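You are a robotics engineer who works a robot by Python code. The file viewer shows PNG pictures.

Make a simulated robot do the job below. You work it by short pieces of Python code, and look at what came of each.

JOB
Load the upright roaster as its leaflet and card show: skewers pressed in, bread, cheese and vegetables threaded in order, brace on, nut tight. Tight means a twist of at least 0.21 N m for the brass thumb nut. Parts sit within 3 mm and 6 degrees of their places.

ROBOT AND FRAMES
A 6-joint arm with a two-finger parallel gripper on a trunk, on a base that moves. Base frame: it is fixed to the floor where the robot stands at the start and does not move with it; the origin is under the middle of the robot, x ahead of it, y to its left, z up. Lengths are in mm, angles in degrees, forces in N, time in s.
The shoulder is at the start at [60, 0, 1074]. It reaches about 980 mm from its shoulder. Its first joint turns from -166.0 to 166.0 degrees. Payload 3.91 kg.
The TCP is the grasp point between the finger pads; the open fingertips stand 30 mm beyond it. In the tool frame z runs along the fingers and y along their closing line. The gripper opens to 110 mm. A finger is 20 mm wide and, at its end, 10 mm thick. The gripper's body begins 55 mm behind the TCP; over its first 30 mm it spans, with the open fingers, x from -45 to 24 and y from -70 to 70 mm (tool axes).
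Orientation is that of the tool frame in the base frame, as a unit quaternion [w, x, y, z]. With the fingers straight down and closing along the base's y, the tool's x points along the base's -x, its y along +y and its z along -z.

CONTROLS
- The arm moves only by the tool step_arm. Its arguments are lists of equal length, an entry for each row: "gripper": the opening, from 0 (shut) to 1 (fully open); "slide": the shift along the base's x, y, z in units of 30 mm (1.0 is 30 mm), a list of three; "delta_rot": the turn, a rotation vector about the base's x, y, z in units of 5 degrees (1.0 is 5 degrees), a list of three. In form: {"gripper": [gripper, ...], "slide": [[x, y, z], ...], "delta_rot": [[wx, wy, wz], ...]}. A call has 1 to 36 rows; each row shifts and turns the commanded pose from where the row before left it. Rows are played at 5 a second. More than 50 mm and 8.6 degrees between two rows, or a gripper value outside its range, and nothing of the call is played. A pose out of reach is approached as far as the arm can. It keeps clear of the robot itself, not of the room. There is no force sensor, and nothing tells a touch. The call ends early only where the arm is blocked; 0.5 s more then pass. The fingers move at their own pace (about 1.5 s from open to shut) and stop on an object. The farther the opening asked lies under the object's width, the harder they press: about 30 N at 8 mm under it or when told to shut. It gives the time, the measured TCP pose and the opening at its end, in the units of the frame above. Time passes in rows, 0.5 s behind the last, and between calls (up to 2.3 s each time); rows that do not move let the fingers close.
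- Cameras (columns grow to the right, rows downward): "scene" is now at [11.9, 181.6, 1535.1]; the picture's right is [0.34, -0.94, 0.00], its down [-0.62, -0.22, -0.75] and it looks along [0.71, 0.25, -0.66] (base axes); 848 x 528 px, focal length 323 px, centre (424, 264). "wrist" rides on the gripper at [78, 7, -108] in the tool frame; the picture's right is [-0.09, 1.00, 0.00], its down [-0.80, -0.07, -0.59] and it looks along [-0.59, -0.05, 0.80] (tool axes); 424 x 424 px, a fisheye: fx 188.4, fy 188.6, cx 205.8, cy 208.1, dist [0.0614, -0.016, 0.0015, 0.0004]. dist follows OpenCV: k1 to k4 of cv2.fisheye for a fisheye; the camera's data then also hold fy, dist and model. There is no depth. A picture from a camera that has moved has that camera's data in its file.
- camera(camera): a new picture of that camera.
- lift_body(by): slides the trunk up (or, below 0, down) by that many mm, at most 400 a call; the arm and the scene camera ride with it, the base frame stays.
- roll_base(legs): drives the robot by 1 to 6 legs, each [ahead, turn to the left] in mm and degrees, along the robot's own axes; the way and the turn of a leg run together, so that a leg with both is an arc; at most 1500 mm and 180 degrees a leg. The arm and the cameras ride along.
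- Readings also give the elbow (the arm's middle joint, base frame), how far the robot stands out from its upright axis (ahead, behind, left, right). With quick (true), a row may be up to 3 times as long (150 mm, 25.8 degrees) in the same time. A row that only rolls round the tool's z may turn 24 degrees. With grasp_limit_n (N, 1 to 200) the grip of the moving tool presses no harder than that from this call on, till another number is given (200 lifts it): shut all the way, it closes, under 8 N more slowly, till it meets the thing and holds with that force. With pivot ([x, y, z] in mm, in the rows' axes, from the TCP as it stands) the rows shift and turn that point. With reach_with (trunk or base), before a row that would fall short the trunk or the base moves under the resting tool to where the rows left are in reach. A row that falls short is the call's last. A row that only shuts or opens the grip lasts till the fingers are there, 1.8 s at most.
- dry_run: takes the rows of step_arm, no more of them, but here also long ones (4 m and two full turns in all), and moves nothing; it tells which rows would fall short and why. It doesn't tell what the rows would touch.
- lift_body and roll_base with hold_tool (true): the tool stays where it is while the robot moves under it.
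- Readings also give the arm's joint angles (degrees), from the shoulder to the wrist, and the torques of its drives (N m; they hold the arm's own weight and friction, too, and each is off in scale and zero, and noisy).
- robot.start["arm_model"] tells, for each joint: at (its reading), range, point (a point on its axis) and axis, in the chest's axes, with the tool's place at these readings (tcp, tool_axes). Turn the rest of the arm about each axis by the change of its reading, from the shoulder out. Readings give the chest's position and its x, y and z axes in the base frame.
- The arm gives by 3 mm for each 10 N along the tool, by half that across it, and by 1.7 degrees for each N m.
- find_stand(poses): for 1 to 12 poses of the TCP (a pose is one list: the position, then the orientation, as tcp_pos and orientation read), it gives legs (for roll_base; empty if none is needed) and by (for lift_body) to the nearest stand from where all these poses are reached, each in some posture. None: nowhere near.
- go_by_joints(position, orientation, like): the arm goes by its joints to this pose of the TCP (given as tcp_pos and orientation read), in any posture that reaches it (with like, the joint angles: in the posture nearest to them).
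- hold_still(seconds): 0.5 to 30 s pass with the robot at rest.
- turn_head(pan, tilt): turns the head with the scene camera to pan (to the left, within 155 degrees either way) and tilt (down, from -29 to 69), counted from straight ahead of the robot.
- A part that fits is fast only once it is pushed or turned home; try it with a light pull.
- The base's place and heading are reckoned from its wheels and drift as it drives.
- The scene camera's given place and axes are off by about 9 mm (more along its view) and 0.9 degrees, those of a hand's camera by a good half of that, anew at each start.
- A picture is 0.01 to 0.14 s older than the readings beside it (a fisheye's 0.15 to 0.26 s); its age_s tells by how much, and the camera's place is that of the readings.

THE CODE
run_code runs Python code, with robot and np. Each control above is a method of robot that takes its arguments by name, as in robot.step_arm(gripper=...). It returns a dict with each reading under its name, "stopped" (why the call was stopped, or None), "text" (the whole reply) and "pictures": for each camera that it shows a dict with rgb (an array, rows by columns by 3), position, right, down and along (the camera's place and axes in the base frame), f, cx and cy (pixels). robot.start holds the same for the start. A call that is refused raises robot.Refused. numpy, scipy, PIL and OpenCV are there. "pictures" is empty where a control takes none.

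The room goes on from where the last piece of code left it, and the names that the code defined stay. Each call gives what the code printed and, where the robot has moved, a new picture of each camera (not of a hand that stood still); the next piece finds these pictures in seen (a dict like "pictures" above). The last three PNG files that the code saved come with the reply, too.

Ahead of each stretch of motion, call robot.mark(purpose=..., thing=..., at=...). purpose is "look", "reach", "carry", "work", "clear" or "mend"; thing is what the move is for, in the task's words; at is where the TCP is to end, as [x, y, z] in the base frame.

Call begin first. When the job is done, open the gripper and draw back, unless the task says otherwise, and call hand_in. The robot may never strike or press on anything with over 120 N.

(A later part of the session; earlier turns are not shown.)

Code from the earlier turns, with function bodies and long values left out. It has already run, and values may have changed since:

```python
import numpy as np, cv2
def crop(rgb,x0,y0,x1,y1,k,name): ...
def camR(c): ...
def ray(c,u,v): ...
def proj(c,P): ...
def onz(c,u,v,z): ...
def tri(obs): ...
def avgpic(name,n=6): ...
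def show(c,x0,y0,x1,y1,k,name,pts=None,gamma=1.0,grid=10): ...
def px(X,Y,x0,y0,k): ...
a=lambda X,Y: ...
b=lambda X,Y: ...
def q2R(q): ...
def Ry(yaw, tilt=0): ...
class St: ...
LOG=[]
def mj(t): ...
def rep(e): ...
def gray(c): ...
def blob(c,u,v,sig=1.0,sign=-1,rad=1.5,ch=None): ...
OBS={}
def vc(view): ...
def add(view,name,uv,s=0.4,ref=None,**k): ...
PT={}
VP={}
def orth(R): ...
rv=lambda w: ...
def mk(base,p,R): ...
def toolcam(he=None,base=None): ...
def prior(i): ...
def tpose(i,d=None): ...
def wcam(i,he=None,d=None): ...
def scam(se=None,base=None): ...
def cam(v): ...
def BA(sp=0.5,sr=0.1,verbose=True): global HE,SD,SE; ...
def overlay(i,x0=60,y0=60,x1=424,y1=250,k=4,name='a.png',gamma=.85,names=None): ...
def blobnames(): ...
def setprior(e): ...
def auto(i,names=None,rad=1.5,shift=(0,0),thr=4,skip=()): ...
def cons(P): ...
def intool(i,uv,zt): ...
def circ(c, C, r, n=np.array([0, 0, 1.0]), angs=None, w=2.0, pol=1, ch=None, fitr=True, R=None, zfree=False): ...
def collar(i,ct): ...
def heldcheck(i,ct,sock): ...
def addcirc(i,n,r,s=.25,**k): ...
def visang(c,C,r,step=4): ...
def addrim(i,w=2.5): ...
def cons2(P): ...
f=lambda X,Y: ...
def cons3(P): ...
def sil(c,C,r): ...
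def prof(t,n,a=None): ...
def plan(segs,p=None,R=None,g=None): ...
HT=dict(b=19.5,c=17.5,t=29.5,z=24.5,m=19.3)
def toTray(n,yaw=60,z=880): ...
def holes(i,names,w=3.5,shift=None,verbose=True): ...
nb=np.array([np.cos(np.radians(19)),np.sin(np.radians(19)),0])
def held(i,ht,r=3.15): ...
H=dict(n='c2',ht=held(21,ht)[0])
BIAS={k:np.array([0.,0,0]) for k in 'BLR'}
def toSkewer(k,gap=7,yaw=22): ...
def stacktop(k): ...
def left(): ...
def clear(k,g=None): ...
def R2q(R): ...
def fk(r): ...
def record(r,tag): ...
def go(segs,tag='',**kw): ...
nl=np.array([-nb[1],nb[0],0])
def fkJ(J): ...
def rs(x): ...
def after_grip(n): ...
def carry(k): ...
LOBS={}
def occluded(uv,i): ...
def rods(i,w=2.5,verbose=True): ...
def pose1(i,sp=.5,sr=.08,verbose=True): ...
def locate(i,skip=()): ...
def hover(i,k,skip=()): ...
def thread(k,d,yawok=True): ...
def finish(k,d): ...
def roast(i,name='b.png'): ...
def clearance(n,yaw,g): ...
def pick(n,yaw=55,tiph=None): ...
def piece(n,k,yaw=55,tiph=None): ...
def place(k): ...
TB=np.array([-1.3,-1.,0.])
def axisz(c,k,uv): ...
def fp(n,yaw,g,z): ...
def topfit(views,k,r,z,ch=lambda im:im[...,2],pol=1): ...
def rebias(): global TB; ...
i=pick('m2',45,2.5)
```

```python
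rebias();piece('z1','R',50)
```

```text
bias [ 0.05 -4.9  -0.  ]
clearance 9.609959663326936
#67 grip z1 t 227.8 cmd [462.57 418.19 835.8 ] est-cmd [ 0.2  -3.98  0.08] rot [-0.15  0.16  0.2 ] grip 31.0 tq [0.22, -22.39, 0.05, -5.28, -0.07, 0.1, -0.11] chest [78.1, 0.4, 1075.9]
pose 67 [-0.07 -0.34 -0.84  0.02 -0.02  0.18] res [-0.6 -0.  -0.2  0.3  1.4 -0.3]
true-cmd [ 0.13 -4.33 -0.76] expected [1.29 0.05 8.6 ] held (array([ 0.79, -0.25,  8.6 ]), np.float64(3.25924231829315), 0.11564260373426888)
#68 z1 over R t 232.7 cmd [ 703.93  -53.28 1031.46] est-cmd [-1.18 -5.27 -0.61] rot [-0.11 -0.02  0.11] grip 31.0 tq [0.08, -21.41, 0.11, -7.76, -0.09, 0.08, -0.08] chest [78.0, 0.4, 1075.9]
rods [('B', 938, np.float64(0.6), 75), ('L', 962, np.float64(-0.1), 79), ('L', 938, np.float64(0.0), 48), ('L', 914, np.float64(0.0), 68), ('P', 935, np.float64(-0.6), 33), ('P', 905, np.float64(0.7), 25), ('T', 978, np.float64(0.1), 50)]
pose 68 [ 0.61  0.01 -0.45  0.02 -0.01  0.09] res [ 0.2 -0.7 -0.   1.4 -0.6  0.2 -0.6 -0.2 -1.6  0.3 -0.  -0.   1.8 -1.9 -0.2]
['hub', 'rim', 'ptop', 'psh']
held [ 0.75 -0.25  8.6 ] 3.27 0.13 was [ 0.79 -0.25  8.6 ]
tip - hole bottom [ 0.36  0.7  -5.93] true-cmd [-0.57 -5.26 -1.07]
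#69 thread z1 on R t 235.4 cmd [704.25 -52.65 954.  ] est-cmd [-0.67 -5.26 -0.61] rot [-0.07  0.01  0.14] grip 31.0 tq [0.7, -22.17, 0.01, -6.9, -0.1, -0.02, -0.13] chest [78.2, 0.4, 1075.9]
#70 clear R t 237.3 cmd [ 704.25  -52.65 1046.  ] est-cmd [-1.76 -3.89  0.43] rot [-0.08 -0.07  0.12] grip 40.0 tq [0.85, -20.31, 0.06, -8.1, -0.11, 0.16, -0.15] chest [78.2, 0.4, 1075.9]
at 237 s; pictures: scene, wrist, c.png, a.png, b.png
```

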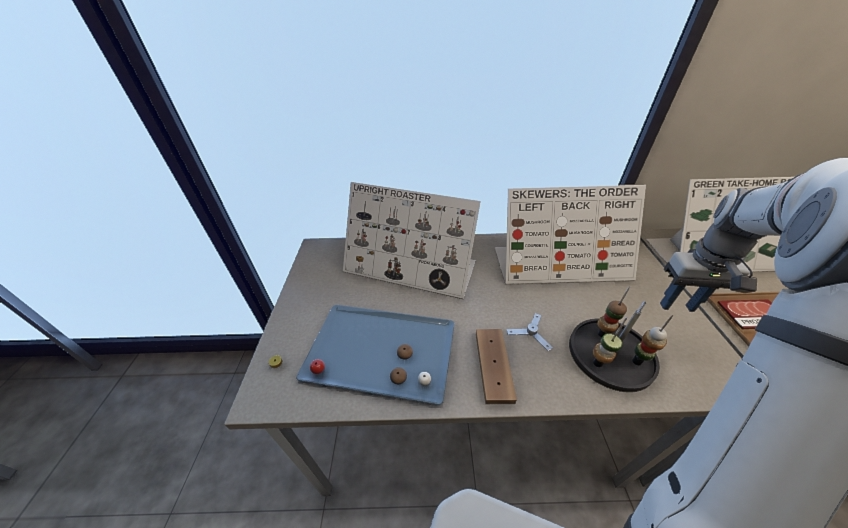

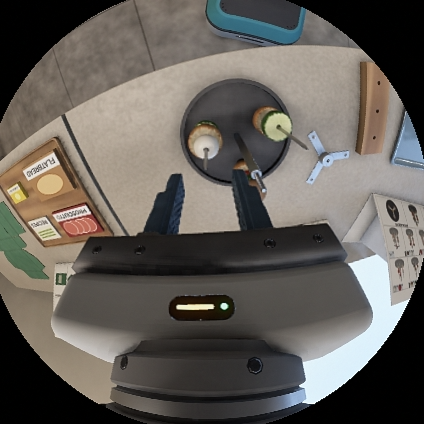

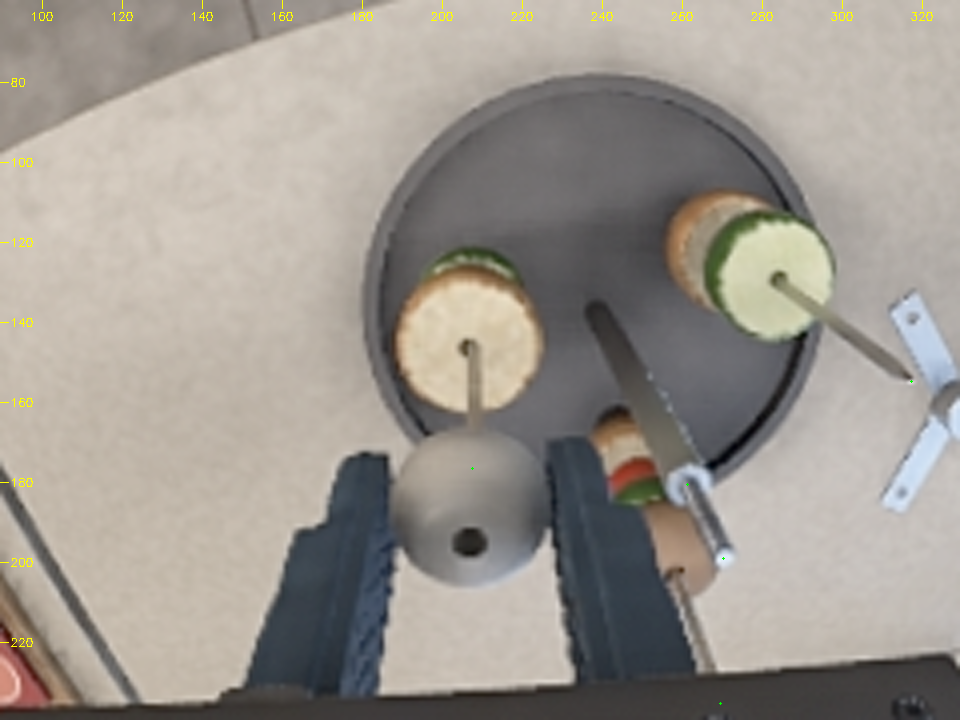

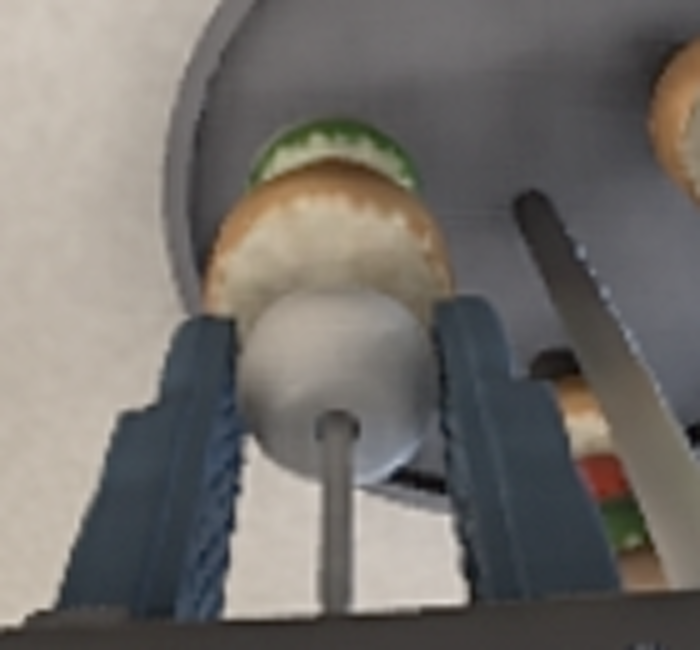

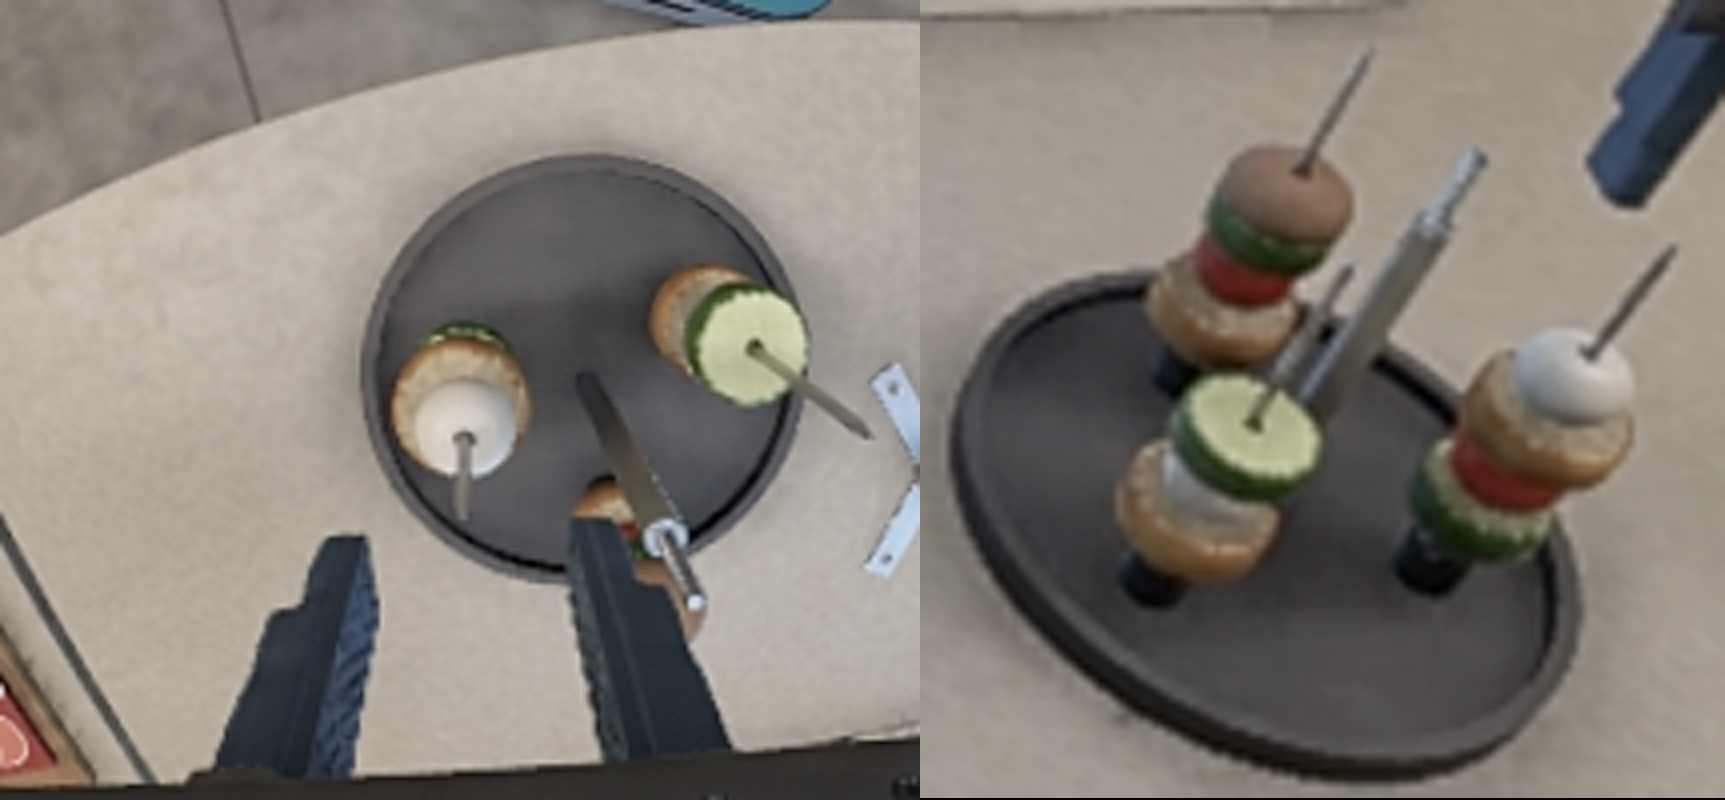

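```python
P,res=tri([(cam(28),*px(801,385,230,0,8)),(cam(20),*px(711,505,310,50,9))]);print('tray corner',P,res,(P-PT['t0'])@nb,(P-PT['t0'])@nl)
rebias();i=pick('t0',35,8)
overlay(i,130,110,290,240,5,'a.png')
```

```text
tray corner [243.39 667.6  807.68] [0.42, 0.42] -37.39910889093616 40.001560356849474
bias [-1.2  -4.81 -0.  ]
clearance 99
#71 grip t0 t 244.9 cmd [293.78 647.16 839.8 ] est-cmd [-0.9  -5.92  0.77] rot [ 0.08 -0.08  0.23] grip 34.4 tq [-0.02, -26.51, -0.05, -6.88, -0.04, 0.08, -0.08] chest [78.0, 0.4, 1075.9]
pose 71 [-0.52  0.06 -0.7   0.02  0.05 -0.  ] res [-0.3  0.   0.5 -0.2]
true-cmd [-1.42 -5.86  0.07] expected [0.11 0.86 8.6 ] held (array([-0.54, -0.27,  8.6 ]), np.float64(3.2996327138113855), 0.17000686111141325)
at 245 s; pictures: scene, wrist, a.png
```

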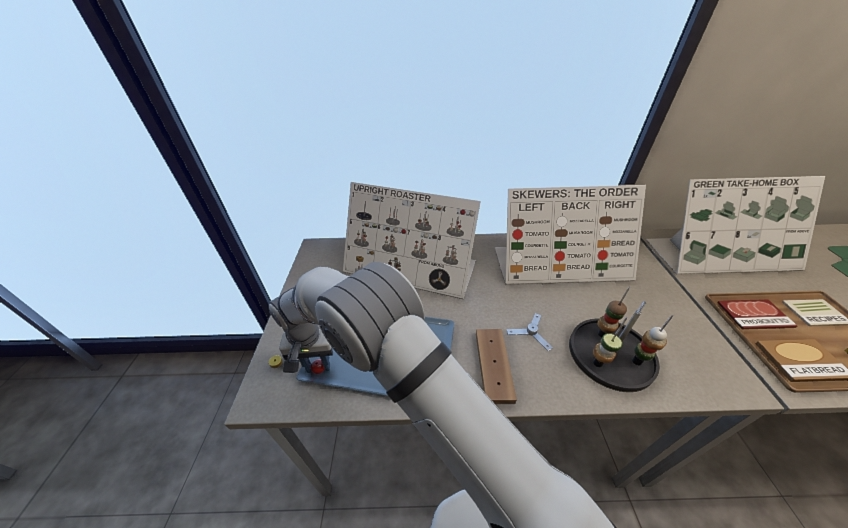

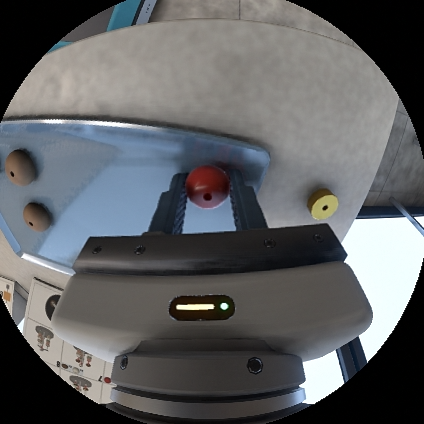

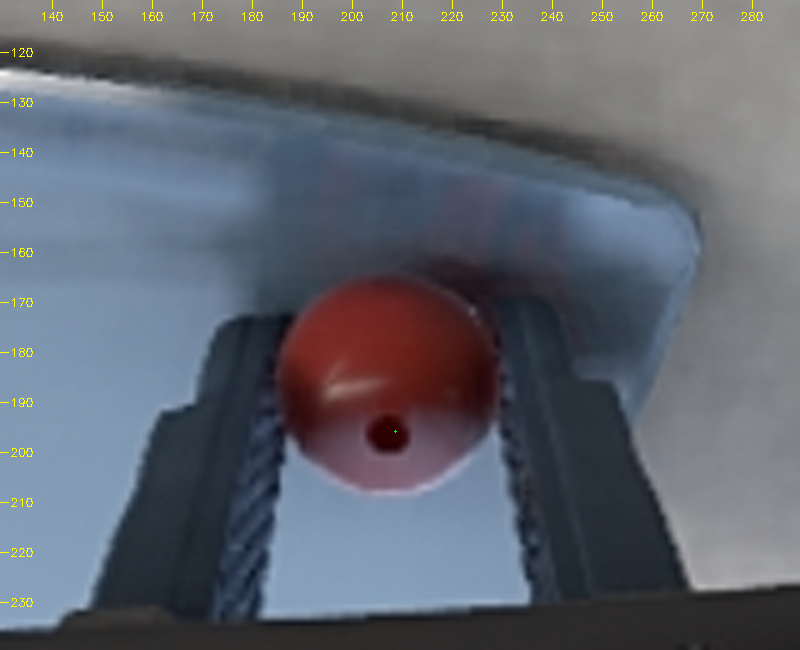

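```python
rebias();place('L')
```

```text
bias [-1.11 -5.03  0.  ]
#72 t0 over L t 250.6 cmd [ 650.63   32.18 1036.32] est-cmd [-0.15 -4.73 -0.41] rot [-0.15  0.03  0.28] grip 34.4 tq [0.05, -18.61, 0.03, -7.32, -0.07, 0.07, -0.09] chest [78.0, 0.4, 1075.9]
rods [('R', 962, np.float64(-0.1), 72)]
pose 72 [ 0.2   0.47 -0.48 -0.   -0.01  0.04] res [-0.4 -0.6  0.9  0.8  0.1]
['hub', 'rim']
held [-0.55 -0.23  8.6 ] 3.24 0.16 was [-0.54 -0.27  8.6 ]
tip - hole bottom [-1.35 -0.41 -6.11] true-cmd [ 0.05 -4.26 -0.89]
Traceback (most recent call last):
  File "code66", line 1, in <module>
    rebias();place('L')
             ~~~~~^^^^^
  File "code57", line 8, in place
    assert nf>=6 and np.hypot(*d[:2])<4.5 and np.abs(VP[i][:3]).max()<2.6,'unsure fit'
           ^^^^^^^^^^^^^^^^^^^^^^^^^^^^^^^^^^^^^^^^^^^^^^^^^^^^^^^^^^^^^^
AssertionError: unsure fit
at 251 s; pictures: scene, wrist, c.png
```

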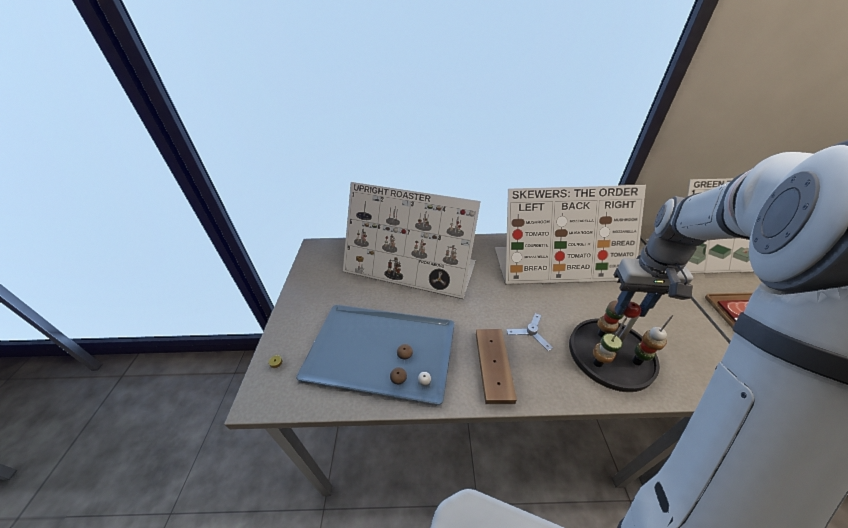

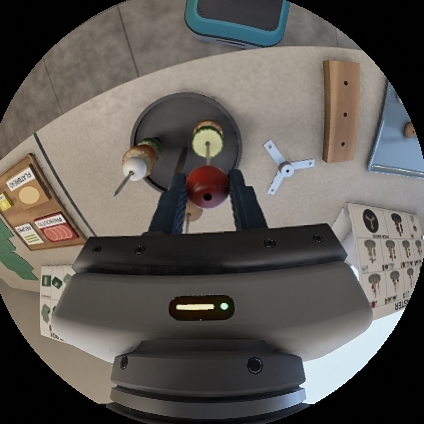

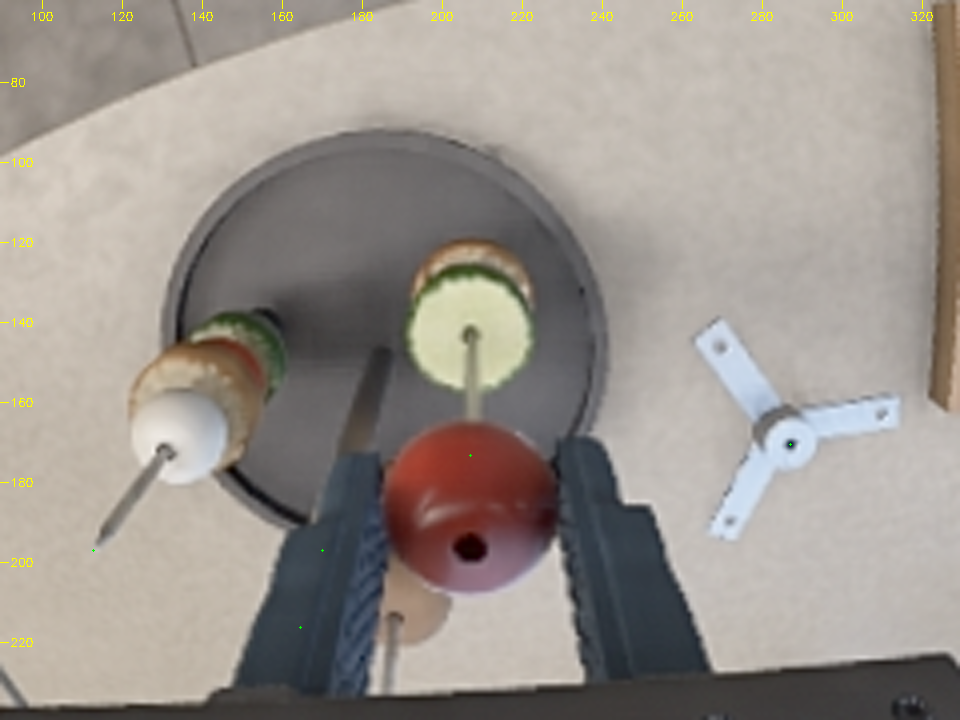

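```python
j=finish('L',np.array([-1.4,-.1,0]));roast(j)
```

```text
#73 thread t0 on L t 253.4 cmd [649.23  32.08 954.  ] est-cmd [-0.43 -5.64  0.2 ] rot [-0.17  0.02  0.35] grip 34.4 tq [0.52, -19.94, 0.04, -6.45, -0.08, 0.11, -0.11] chest [78.0, 0.4, 1075.9]
#74 clear L t 255.2 cmd [ 649.23   32.08 1046.  ] est-cmd [ 0.19 -4.86  0.2 ] rot [-0.15 -0.08 -0.21] grip 44.1 tq [0.03, -17.55, -0.06, -7.42, -0.04, 0.07, -0.06] chest [78.0, 0.3, 1075.9]
at 255 s; pictures: scene, wrist, a.png, b.png
```

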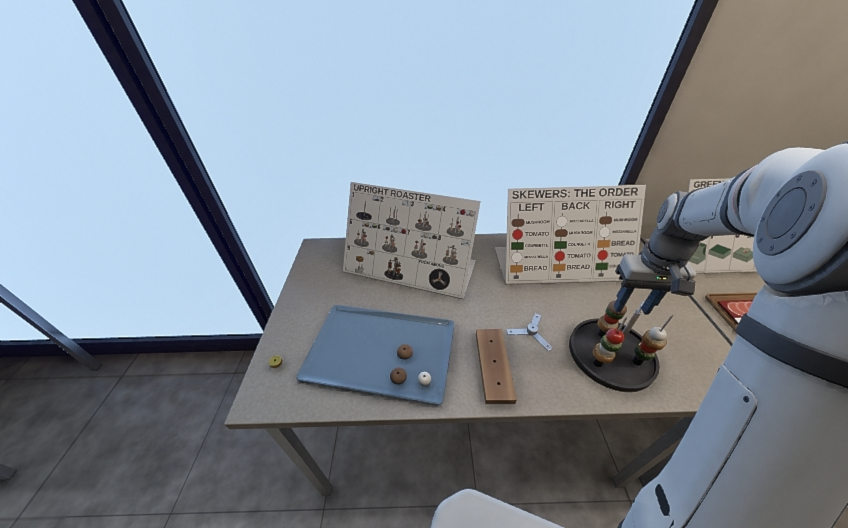

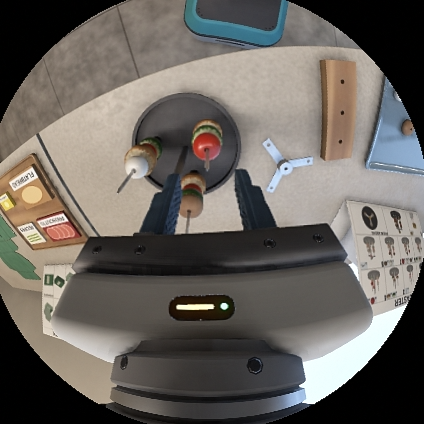

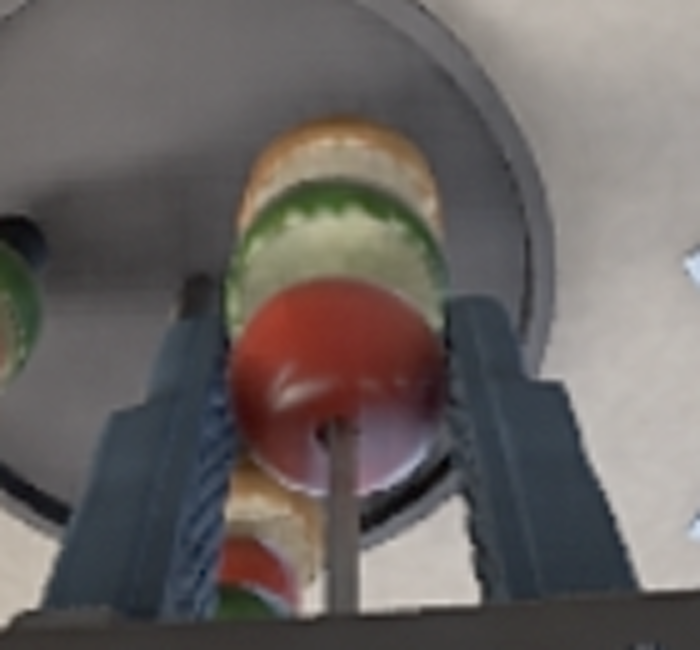

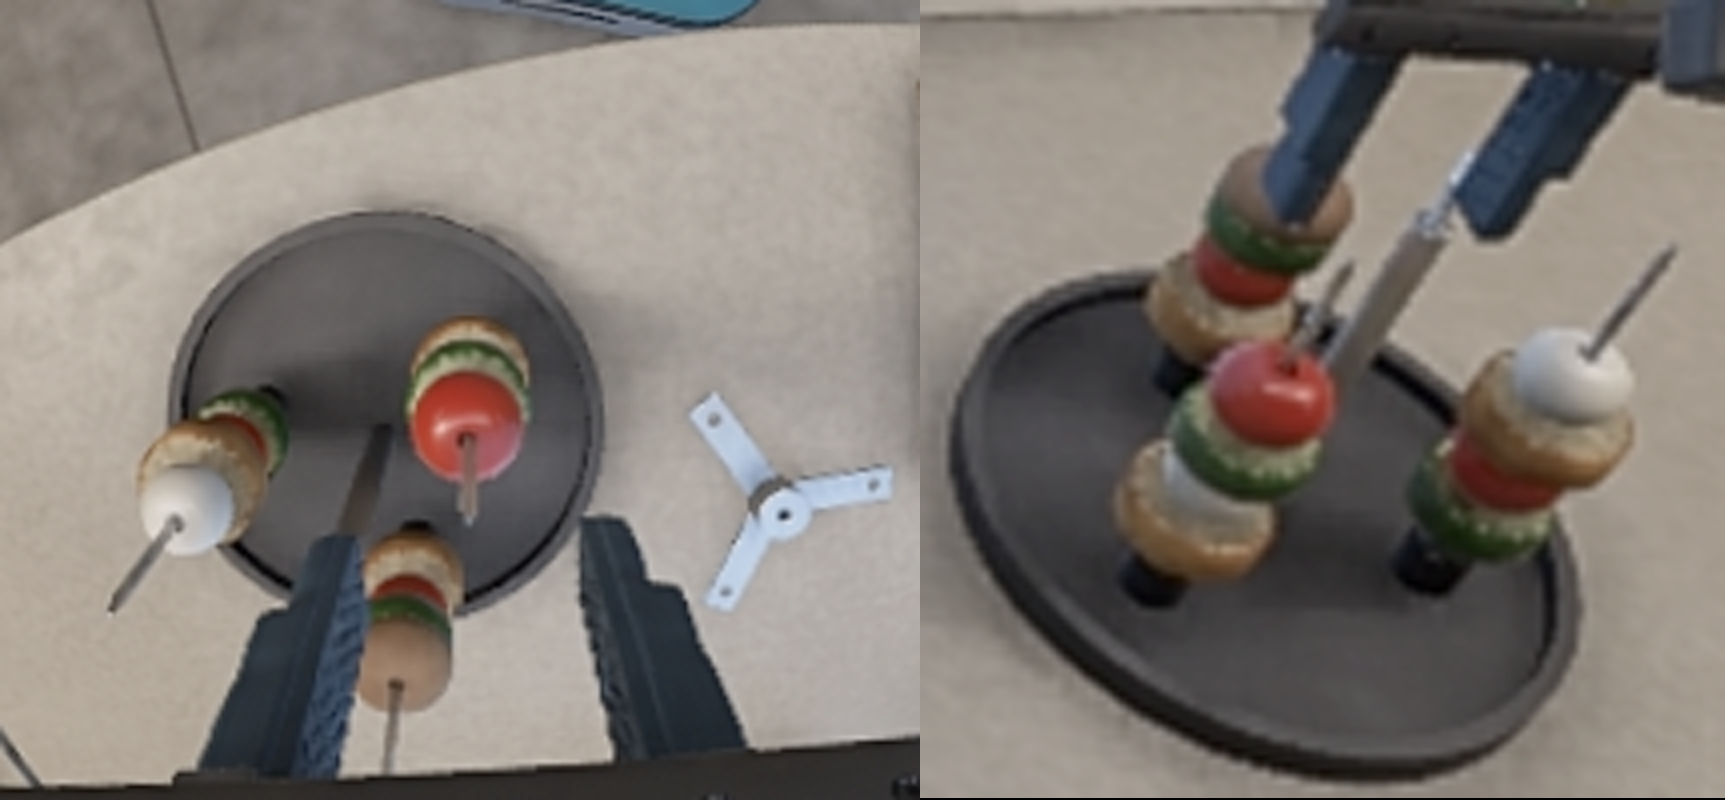

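```python
def place(k):
    i=carry(k);d=hover(i,k);h=held(i,H['ht'])[0]
    nf=2*len([1 for v,n in OBS if v==i])+len(LOBS[i])
    overlay(i,90,60,330,240,4,'c.png',gamma=.7,names=[n for n in PT if n[:3] in('tip','pto','psh','hub') and n[-1] not in '123'])
    assert np.linalg.norm(h-H['ht'])<.8,'piece moved in the grip'
    assert nf>=5 and np.hypot(*d[:2])<4.5 and np.abs(VP[i][:3]).max()<2.2,'unsure fit'
    if np.hypot(*d[:2])>2.4:
        go([dict(d=[d[0]*.85,d[1]*.85,min(0,d[2]+3.5)],n=3)],'trim');d=hover(len(LOG)-1,k);assert np.hypot(*d[:2])<1.8
    j=finish(k,d*[.9,.9,1]);roast(j)
print({k:stacktop(k) for k in 'BLR'})
rebias();piece('z0','B',48)
```

```text
{'B': 927.0, 'L': 932.0, 'R': 932.0}
bias [-0.13 -5.08 -0.  ]
clearance 8.867675340099318
#75 grip z0 t 261.3 cmd [396.52 395.46 835.8 ] est-cmd [-0.83 -6.21  1.11] rot [ 0.2  -0.17 -0.15] grip 32.1 tq [0.42, -19.46, 0.08, -4.39, -0.04, 0.06, -0.11] chest [78.0, 0.4, 1075.9]
pose 75 [-0.19 -0.39 -0.42 -0.01 -0.    0.01] res [-0.  -0.1]
true-cmd [-1.02 -6.6   0.69] expected [-0.84  0.69 10.04] held (array([-1.15, -0.27, 10.04]), np.float64(3.2871625205296437), 0.15524933362471988)
#76 z0 over B t 266.0 cmd [ 749.96   35.12 1032.97] est-cmd [ 0.58 -5.64  1.06] rot [0.01 0.22 0.23] grip 32.1 tq [-0.08, -23.2, 0.09, -7.9, -0.11, -0.02, -0.07] chest [78.2, 0.4, 1075.9]
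rods [('L', 962, np.float64(0.3), 28), ('R', 962, np.float64(0.2), 98), ('T', 978, np.float64(-0.2), 71)]
pose 76 [-0.11  0.11  0.58  0.07  0.01  0.07] res [ 0.5  0.1  0.   0.4  0.4  0.6  0.5 -0.4 -0.8 -0.5  0.6]
['hub', 'rim', 'ptop', 'psh']
held [-1.21 -0.34 10.04] 3.33 0.16 was [-1.15 -0.27 10.04]
tip - hole bottom [-0.74  0.73 -8.64] true-cmd [ 0.46 -5.53  1.65]
#77 thread z0 on B t 268.5 cmd [749.3   35.78 963.54] est-cmd [ 0.9  -5.09  0.6 ] rot [0.02 0.24 0.2 ] grip 32.1 tq [0.14, -23.83, -0.02, -7.35, 0.04, 0.0, -0.13] chest [78.2, 0.4, 1075.9]
#78 clear B t 270.5 cmd [ 749.3    35.78 1046.  ] est-cmd [-0.6  -4.19 -0.95] rot [0.01 0.27 0.24] grip 41.1 tq [0.55, -22.38, -0.04, -8.36, -0.06, 0.15, -0.12] chest [78.2, 0.4, 1075.9]
at 271 s; pictures: scene, wrist, c.png, a.png, b.png
```

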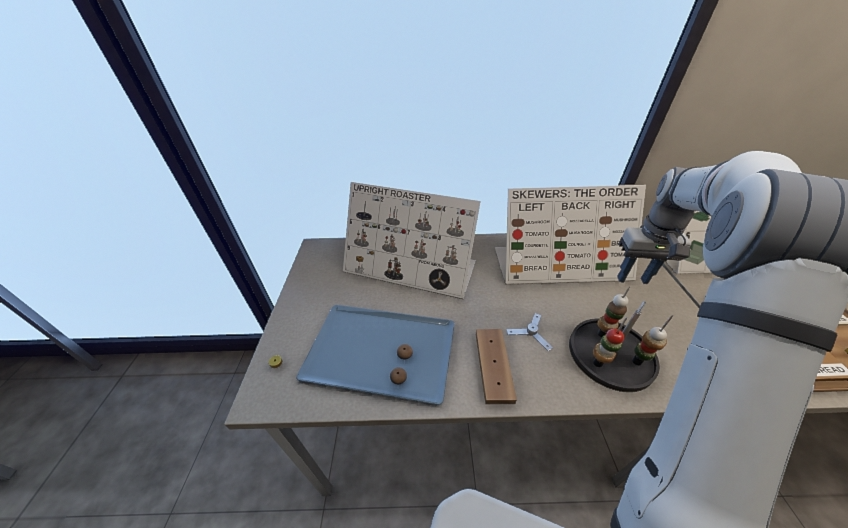

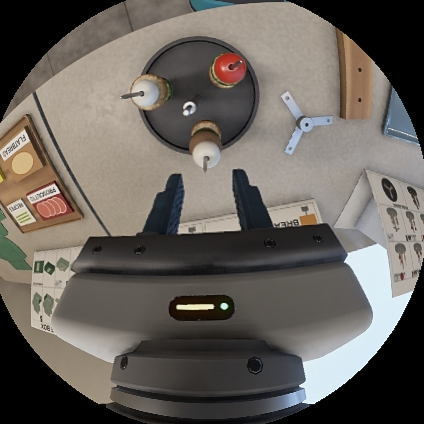

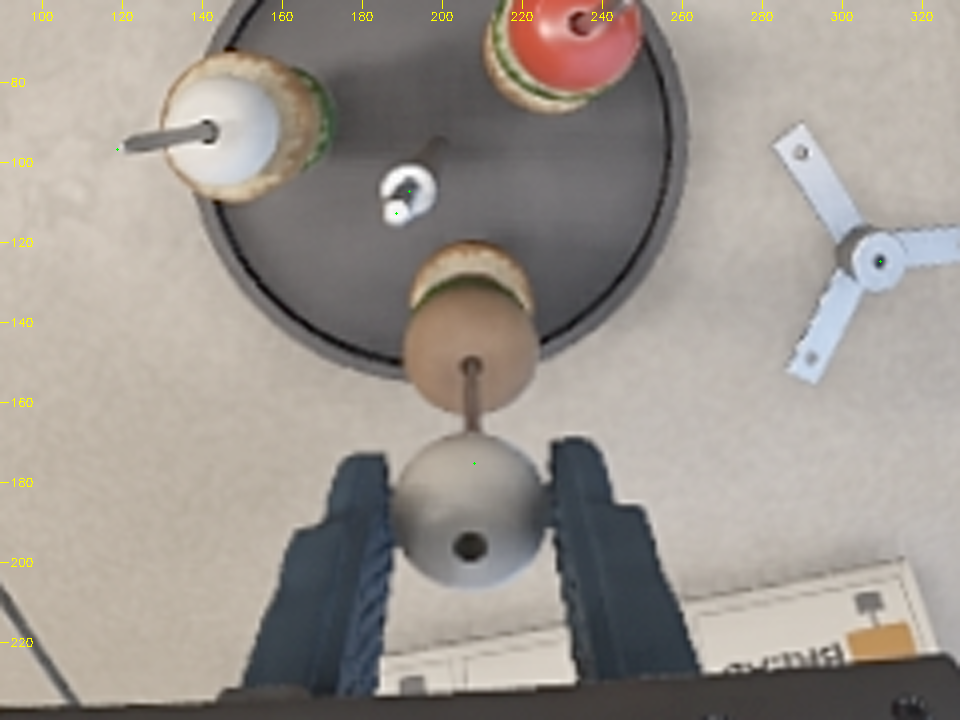

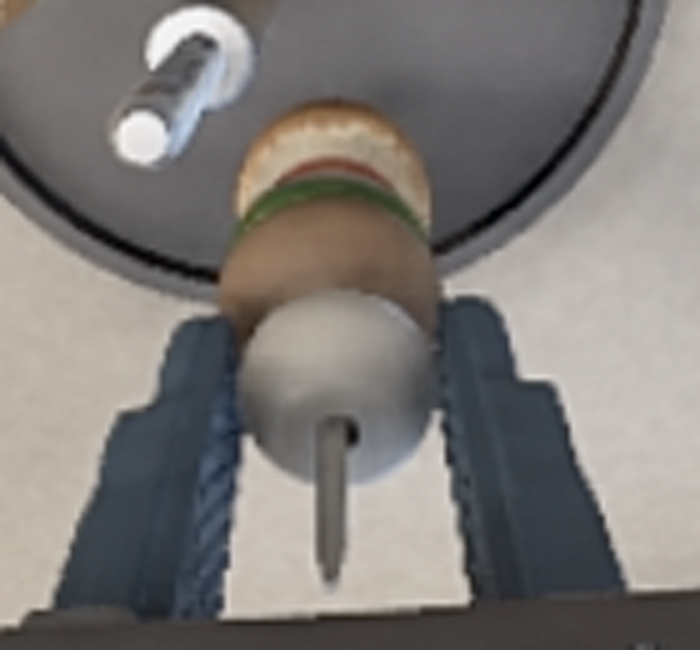

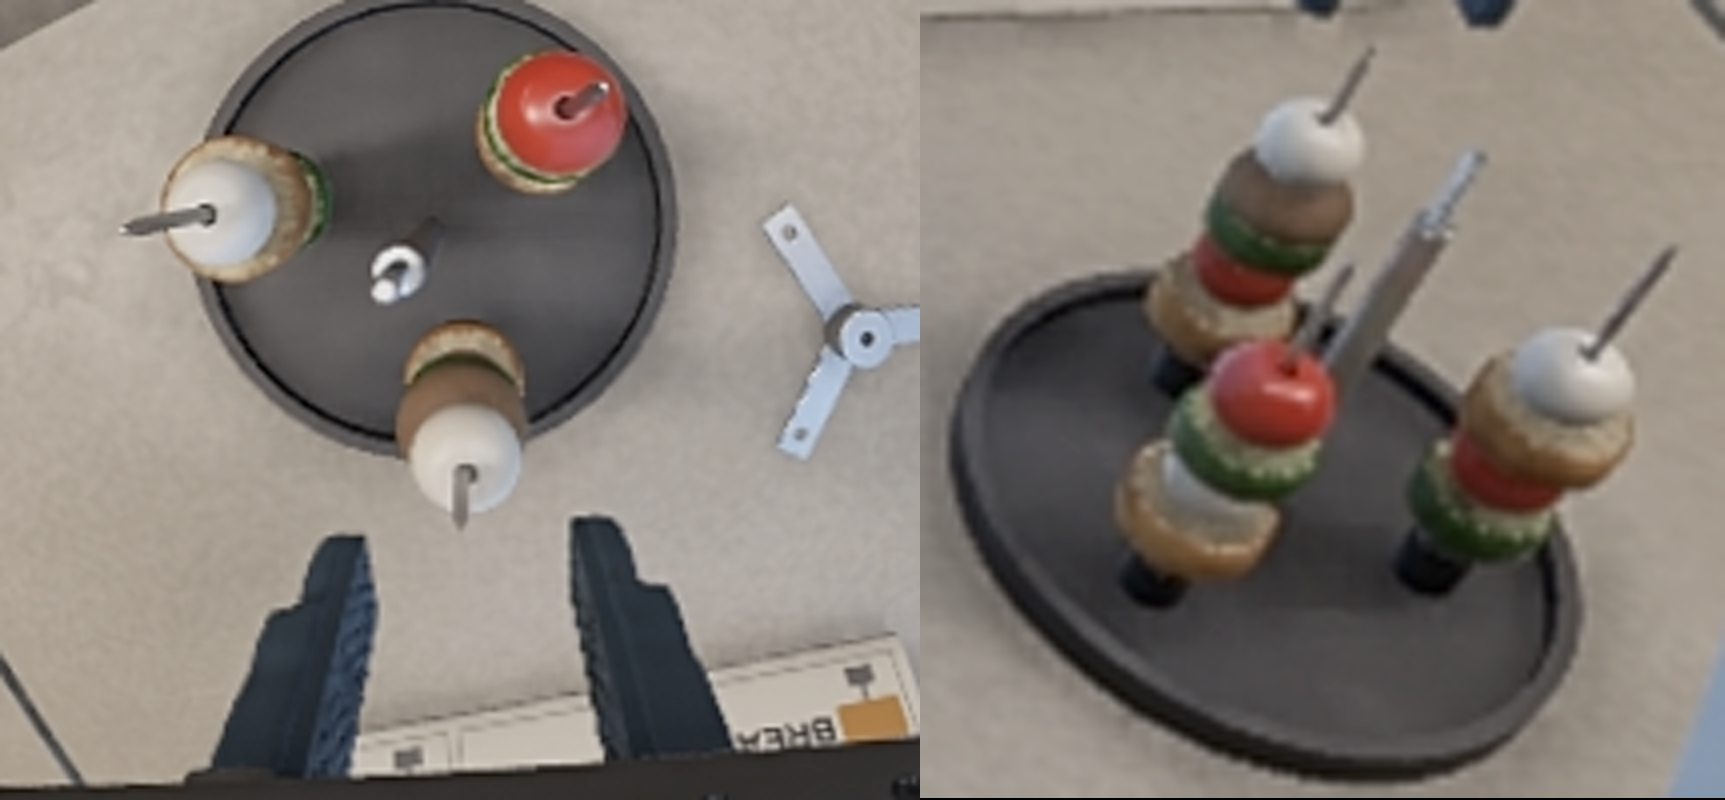

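```python
rebias();piece('m1','R',40,2.3)
```

```text
bias [ 0.29 -4.98  0.  ]
clearance 34.69713545632823
#79 grip m1 t 277.0 cmd [440.4  480.61 834.1 ] est-cmd [-0.76 -5.94  0.63] rot [-0.15  0.22  0.12] grip 39.9 tq [0.21, -22.46, 0.0, -5.77, -0.15, 0.0, -0.05] chest [78.0, 0.4, 1075.9]
pose 79 [ 0.21 -0.12 -0.03 -0.   -0.    0.  ] res [-0.  0.]
true-cmd [-0.54 -6.06  0.6 ] expected [-0.53  0.5  13.87] held (array([-0.67, -0.32, 13.87]), np.float64(3.2539058634310445), 0.14815213480447376)
#80 m1 over R t 282.2 cmd [ 702.3   -53.68 1031.73] est-cmd [-0.69 -6.43 -0.35] rot [-0.04 -0.02 -0.12] grip 39.9 tq [-0.14, -20.93, 0.03, -7.51, -0.07, -0.01, -0.05] chest [78.0, 0.3, 1075.9]
rods [('L', 962, np.float64(0.1), 77), ('P', 935, np.float64(-0.4), 30), ('P', 905, np.float64(0.7), 27), ('T', 978, np.float64(-0.3), 66)]
pose 80 [ 0.94  0.46  0.62  0.04 -0.01  0.05] res [ 0.1 -0.6  0.2  1.3  0.1  0.2  0.2 -0.  -0.4  1.1 -2.   0.8]
['hub', 'rim', 'ptop', 'psh']
held [-0.69 -0.31 13.87] 3.23 0.17 was [-0.67 -0.32 13.87]
tip - hole bottom [-0.19  1.29 -7.27] true-cmd [ 0.25 -5.97  0.27]
#81 thread m1 on R t 284.7 cmd [702.12 -52.52 967.37] est-cmd [ 0.52 -5.11  1.43] rot [-0.05 -0.01 -0.07] grip 39.9 tq [0.01, -21.91, 0.02, -7.44, -0.11, 0.11, -0.06] chest [78.1, 0.3, 1075.9]
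#82 clear R t 286.6 cmd [ 702.12  -52.52 1046.  ] est-cmd [ 0.94 -5.54  0.34] rot [-0.06 -0.05 -0.09] grip 49.7 tq [0.01, -21.33, 0.04, -7.72, -0.06, 0.17, -0.06] chest [78.3, 0.4, 1075.9]
at 287 s; pictures: scene, wrist, c.png, a.png, b.png
```

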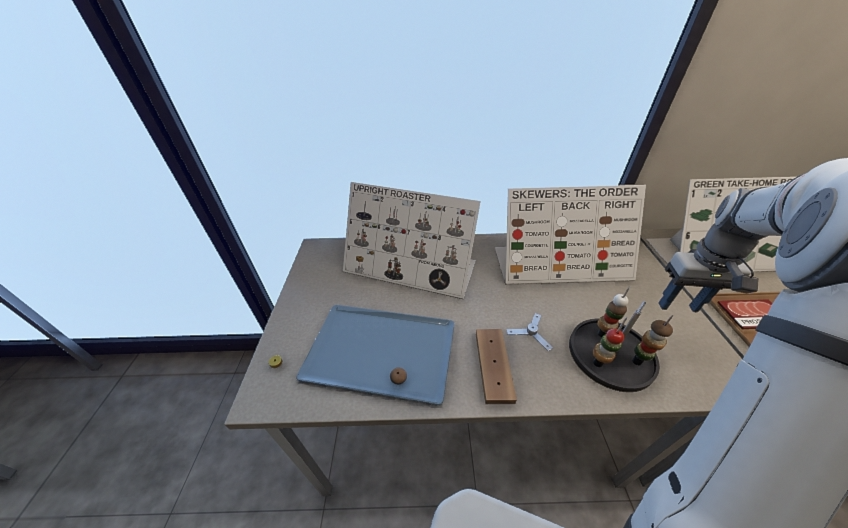

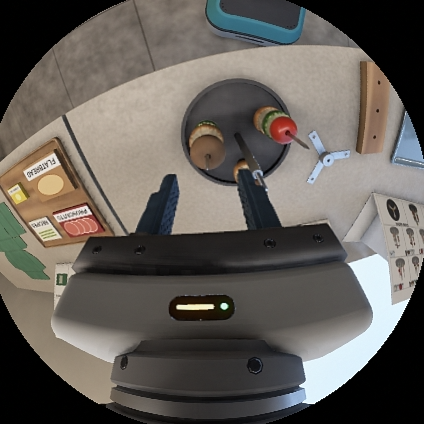

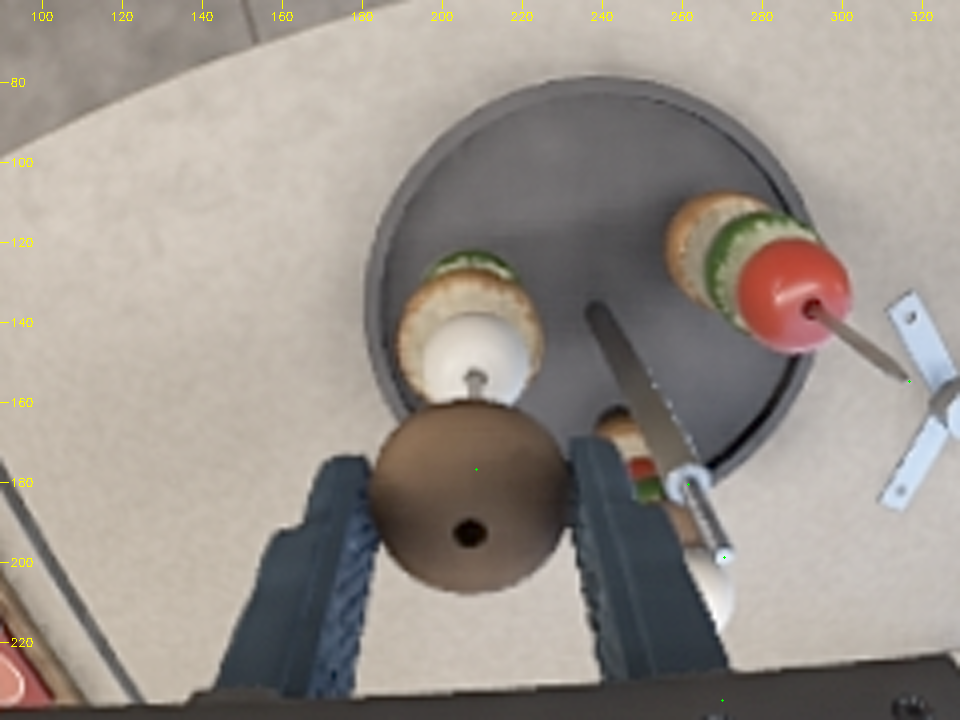

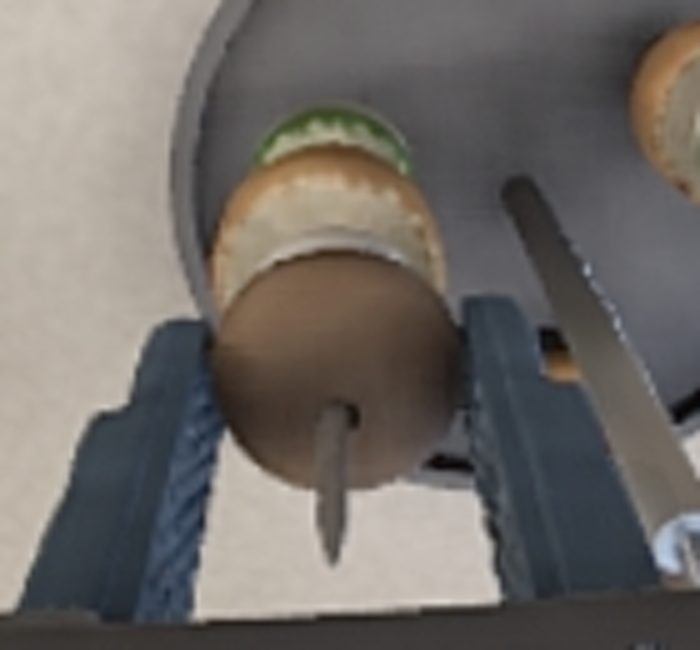

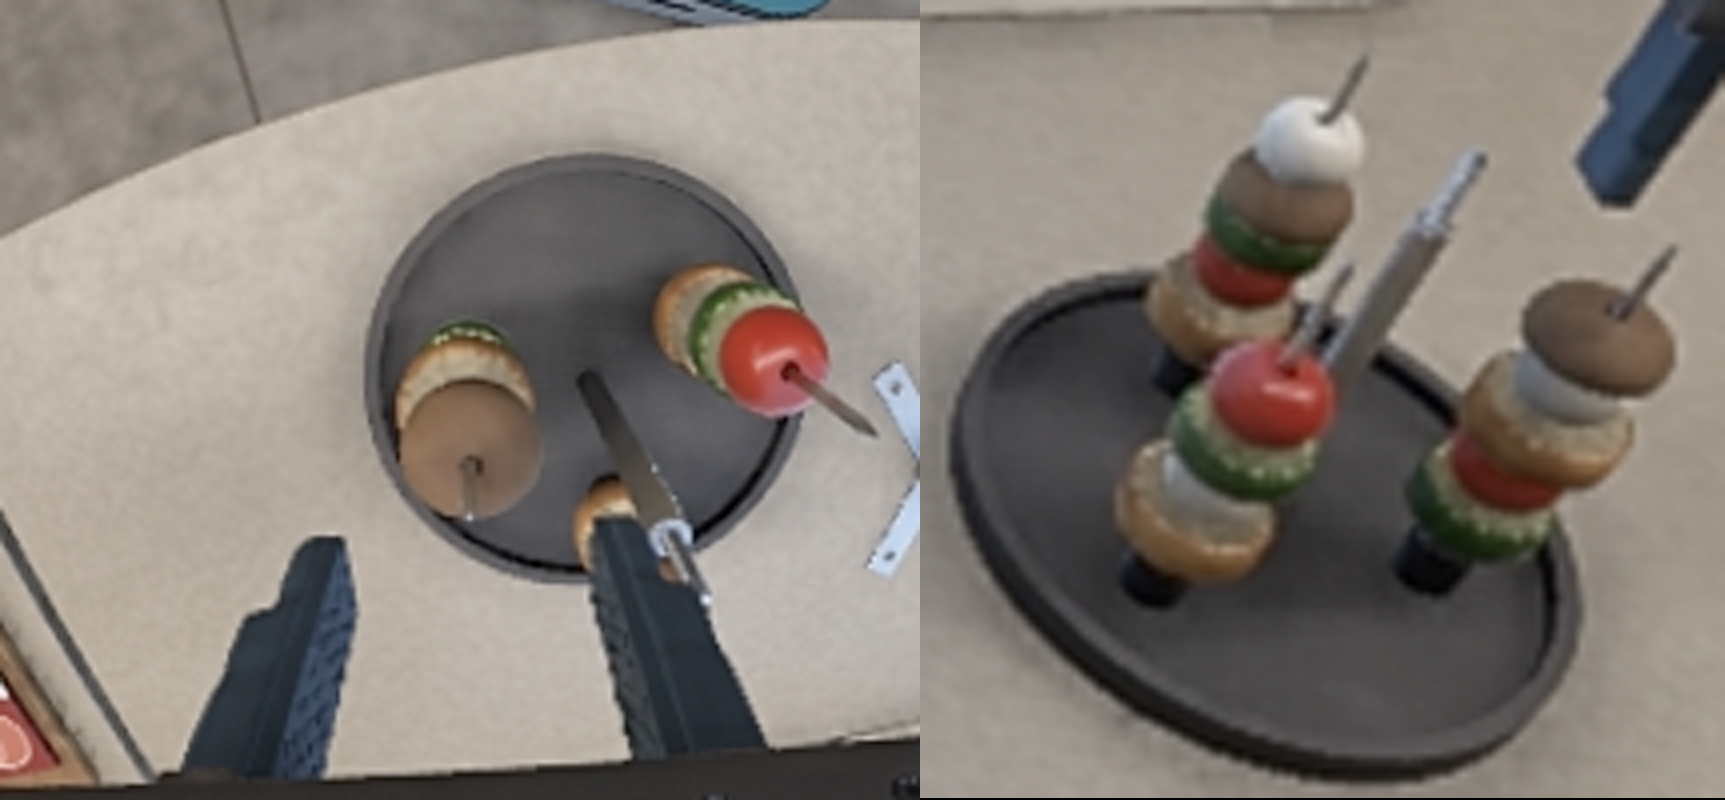

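```python
rebias();piece('m0','L',35,2.3)
```

```text
bias [ 0.26 -5.7   0.  ]
clearance 99
#83 grip m0 t 293.3 cmd [374.52 458.47 834.1 ] est-cmd [-0.02 -4.78  1.21] rot [-0.07  0.12  0.07] grip 42.0 tq [0.4, -20.96, -0.02, -4.99, -0.1, 0.02, -0.11] chest [78.0, 0.4, 1075.9]
true-cmd [-0.02 -4.78  1.21] expected [ 1.15 -0.77 14.51] held (array([ 0.33, -0.29, 14.51]), np.float64(3.3382776037017017), 0.1866289070728813)
#84 m0 over L t 298.1 cmd [ 650.05   33.18 1032.23] est-cmd [-0.09 -5.74 -0.06] rot [-0.09  0.05  0.07] grip 42.0 tq [-0.06, -18.26, 0.04, -7.31, -0.13, 0.01, -0.06] chest [78.1, 0.4, 1075.9]
rods [('R', 962, np.float64(-0.1), 52)]
pose 84 [ 0.31 -0.22  0.09  0.02 -0.04 -0.01] res [-0.2  0.   0.4  0.5  0.4]
['hub', 'rim']
held [ 0.28 -0.3  14.51] 3.37 0.16 was [ 0.33 -0.29 14.51]
tip - hole bottom [-0.21  0.61 -7.04] true-cmd [ 0.23 -5.96  0.04]
#85 thread m0 on L t 300.6 cmd [649.86  33.73 968.01] est-cmd [ 0.35 -5.9   0.03] rot [-0.06 -0.14  0.07] grip 42.2 tq [0.86, -17.14, -0.05, -4.81, -0.15, 0.21, -0.12] chest [77.8, 0.3, 1076.0]
#86 clear L t 302.3 cmd [ 649.86   33.73 1046.  ] est-cmd [-0.23 -4.37 -0.99] rot [-0.08 -0.12  0.13] grip 49.9 tq [0.86, -17.96, -0.03, -7.95, -0.08, 0.18, -0.13] chest [78.2, 0.4, 1075.9]
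at 302 s; pictures: scene, wrist, c.png, a.png, b.png
```

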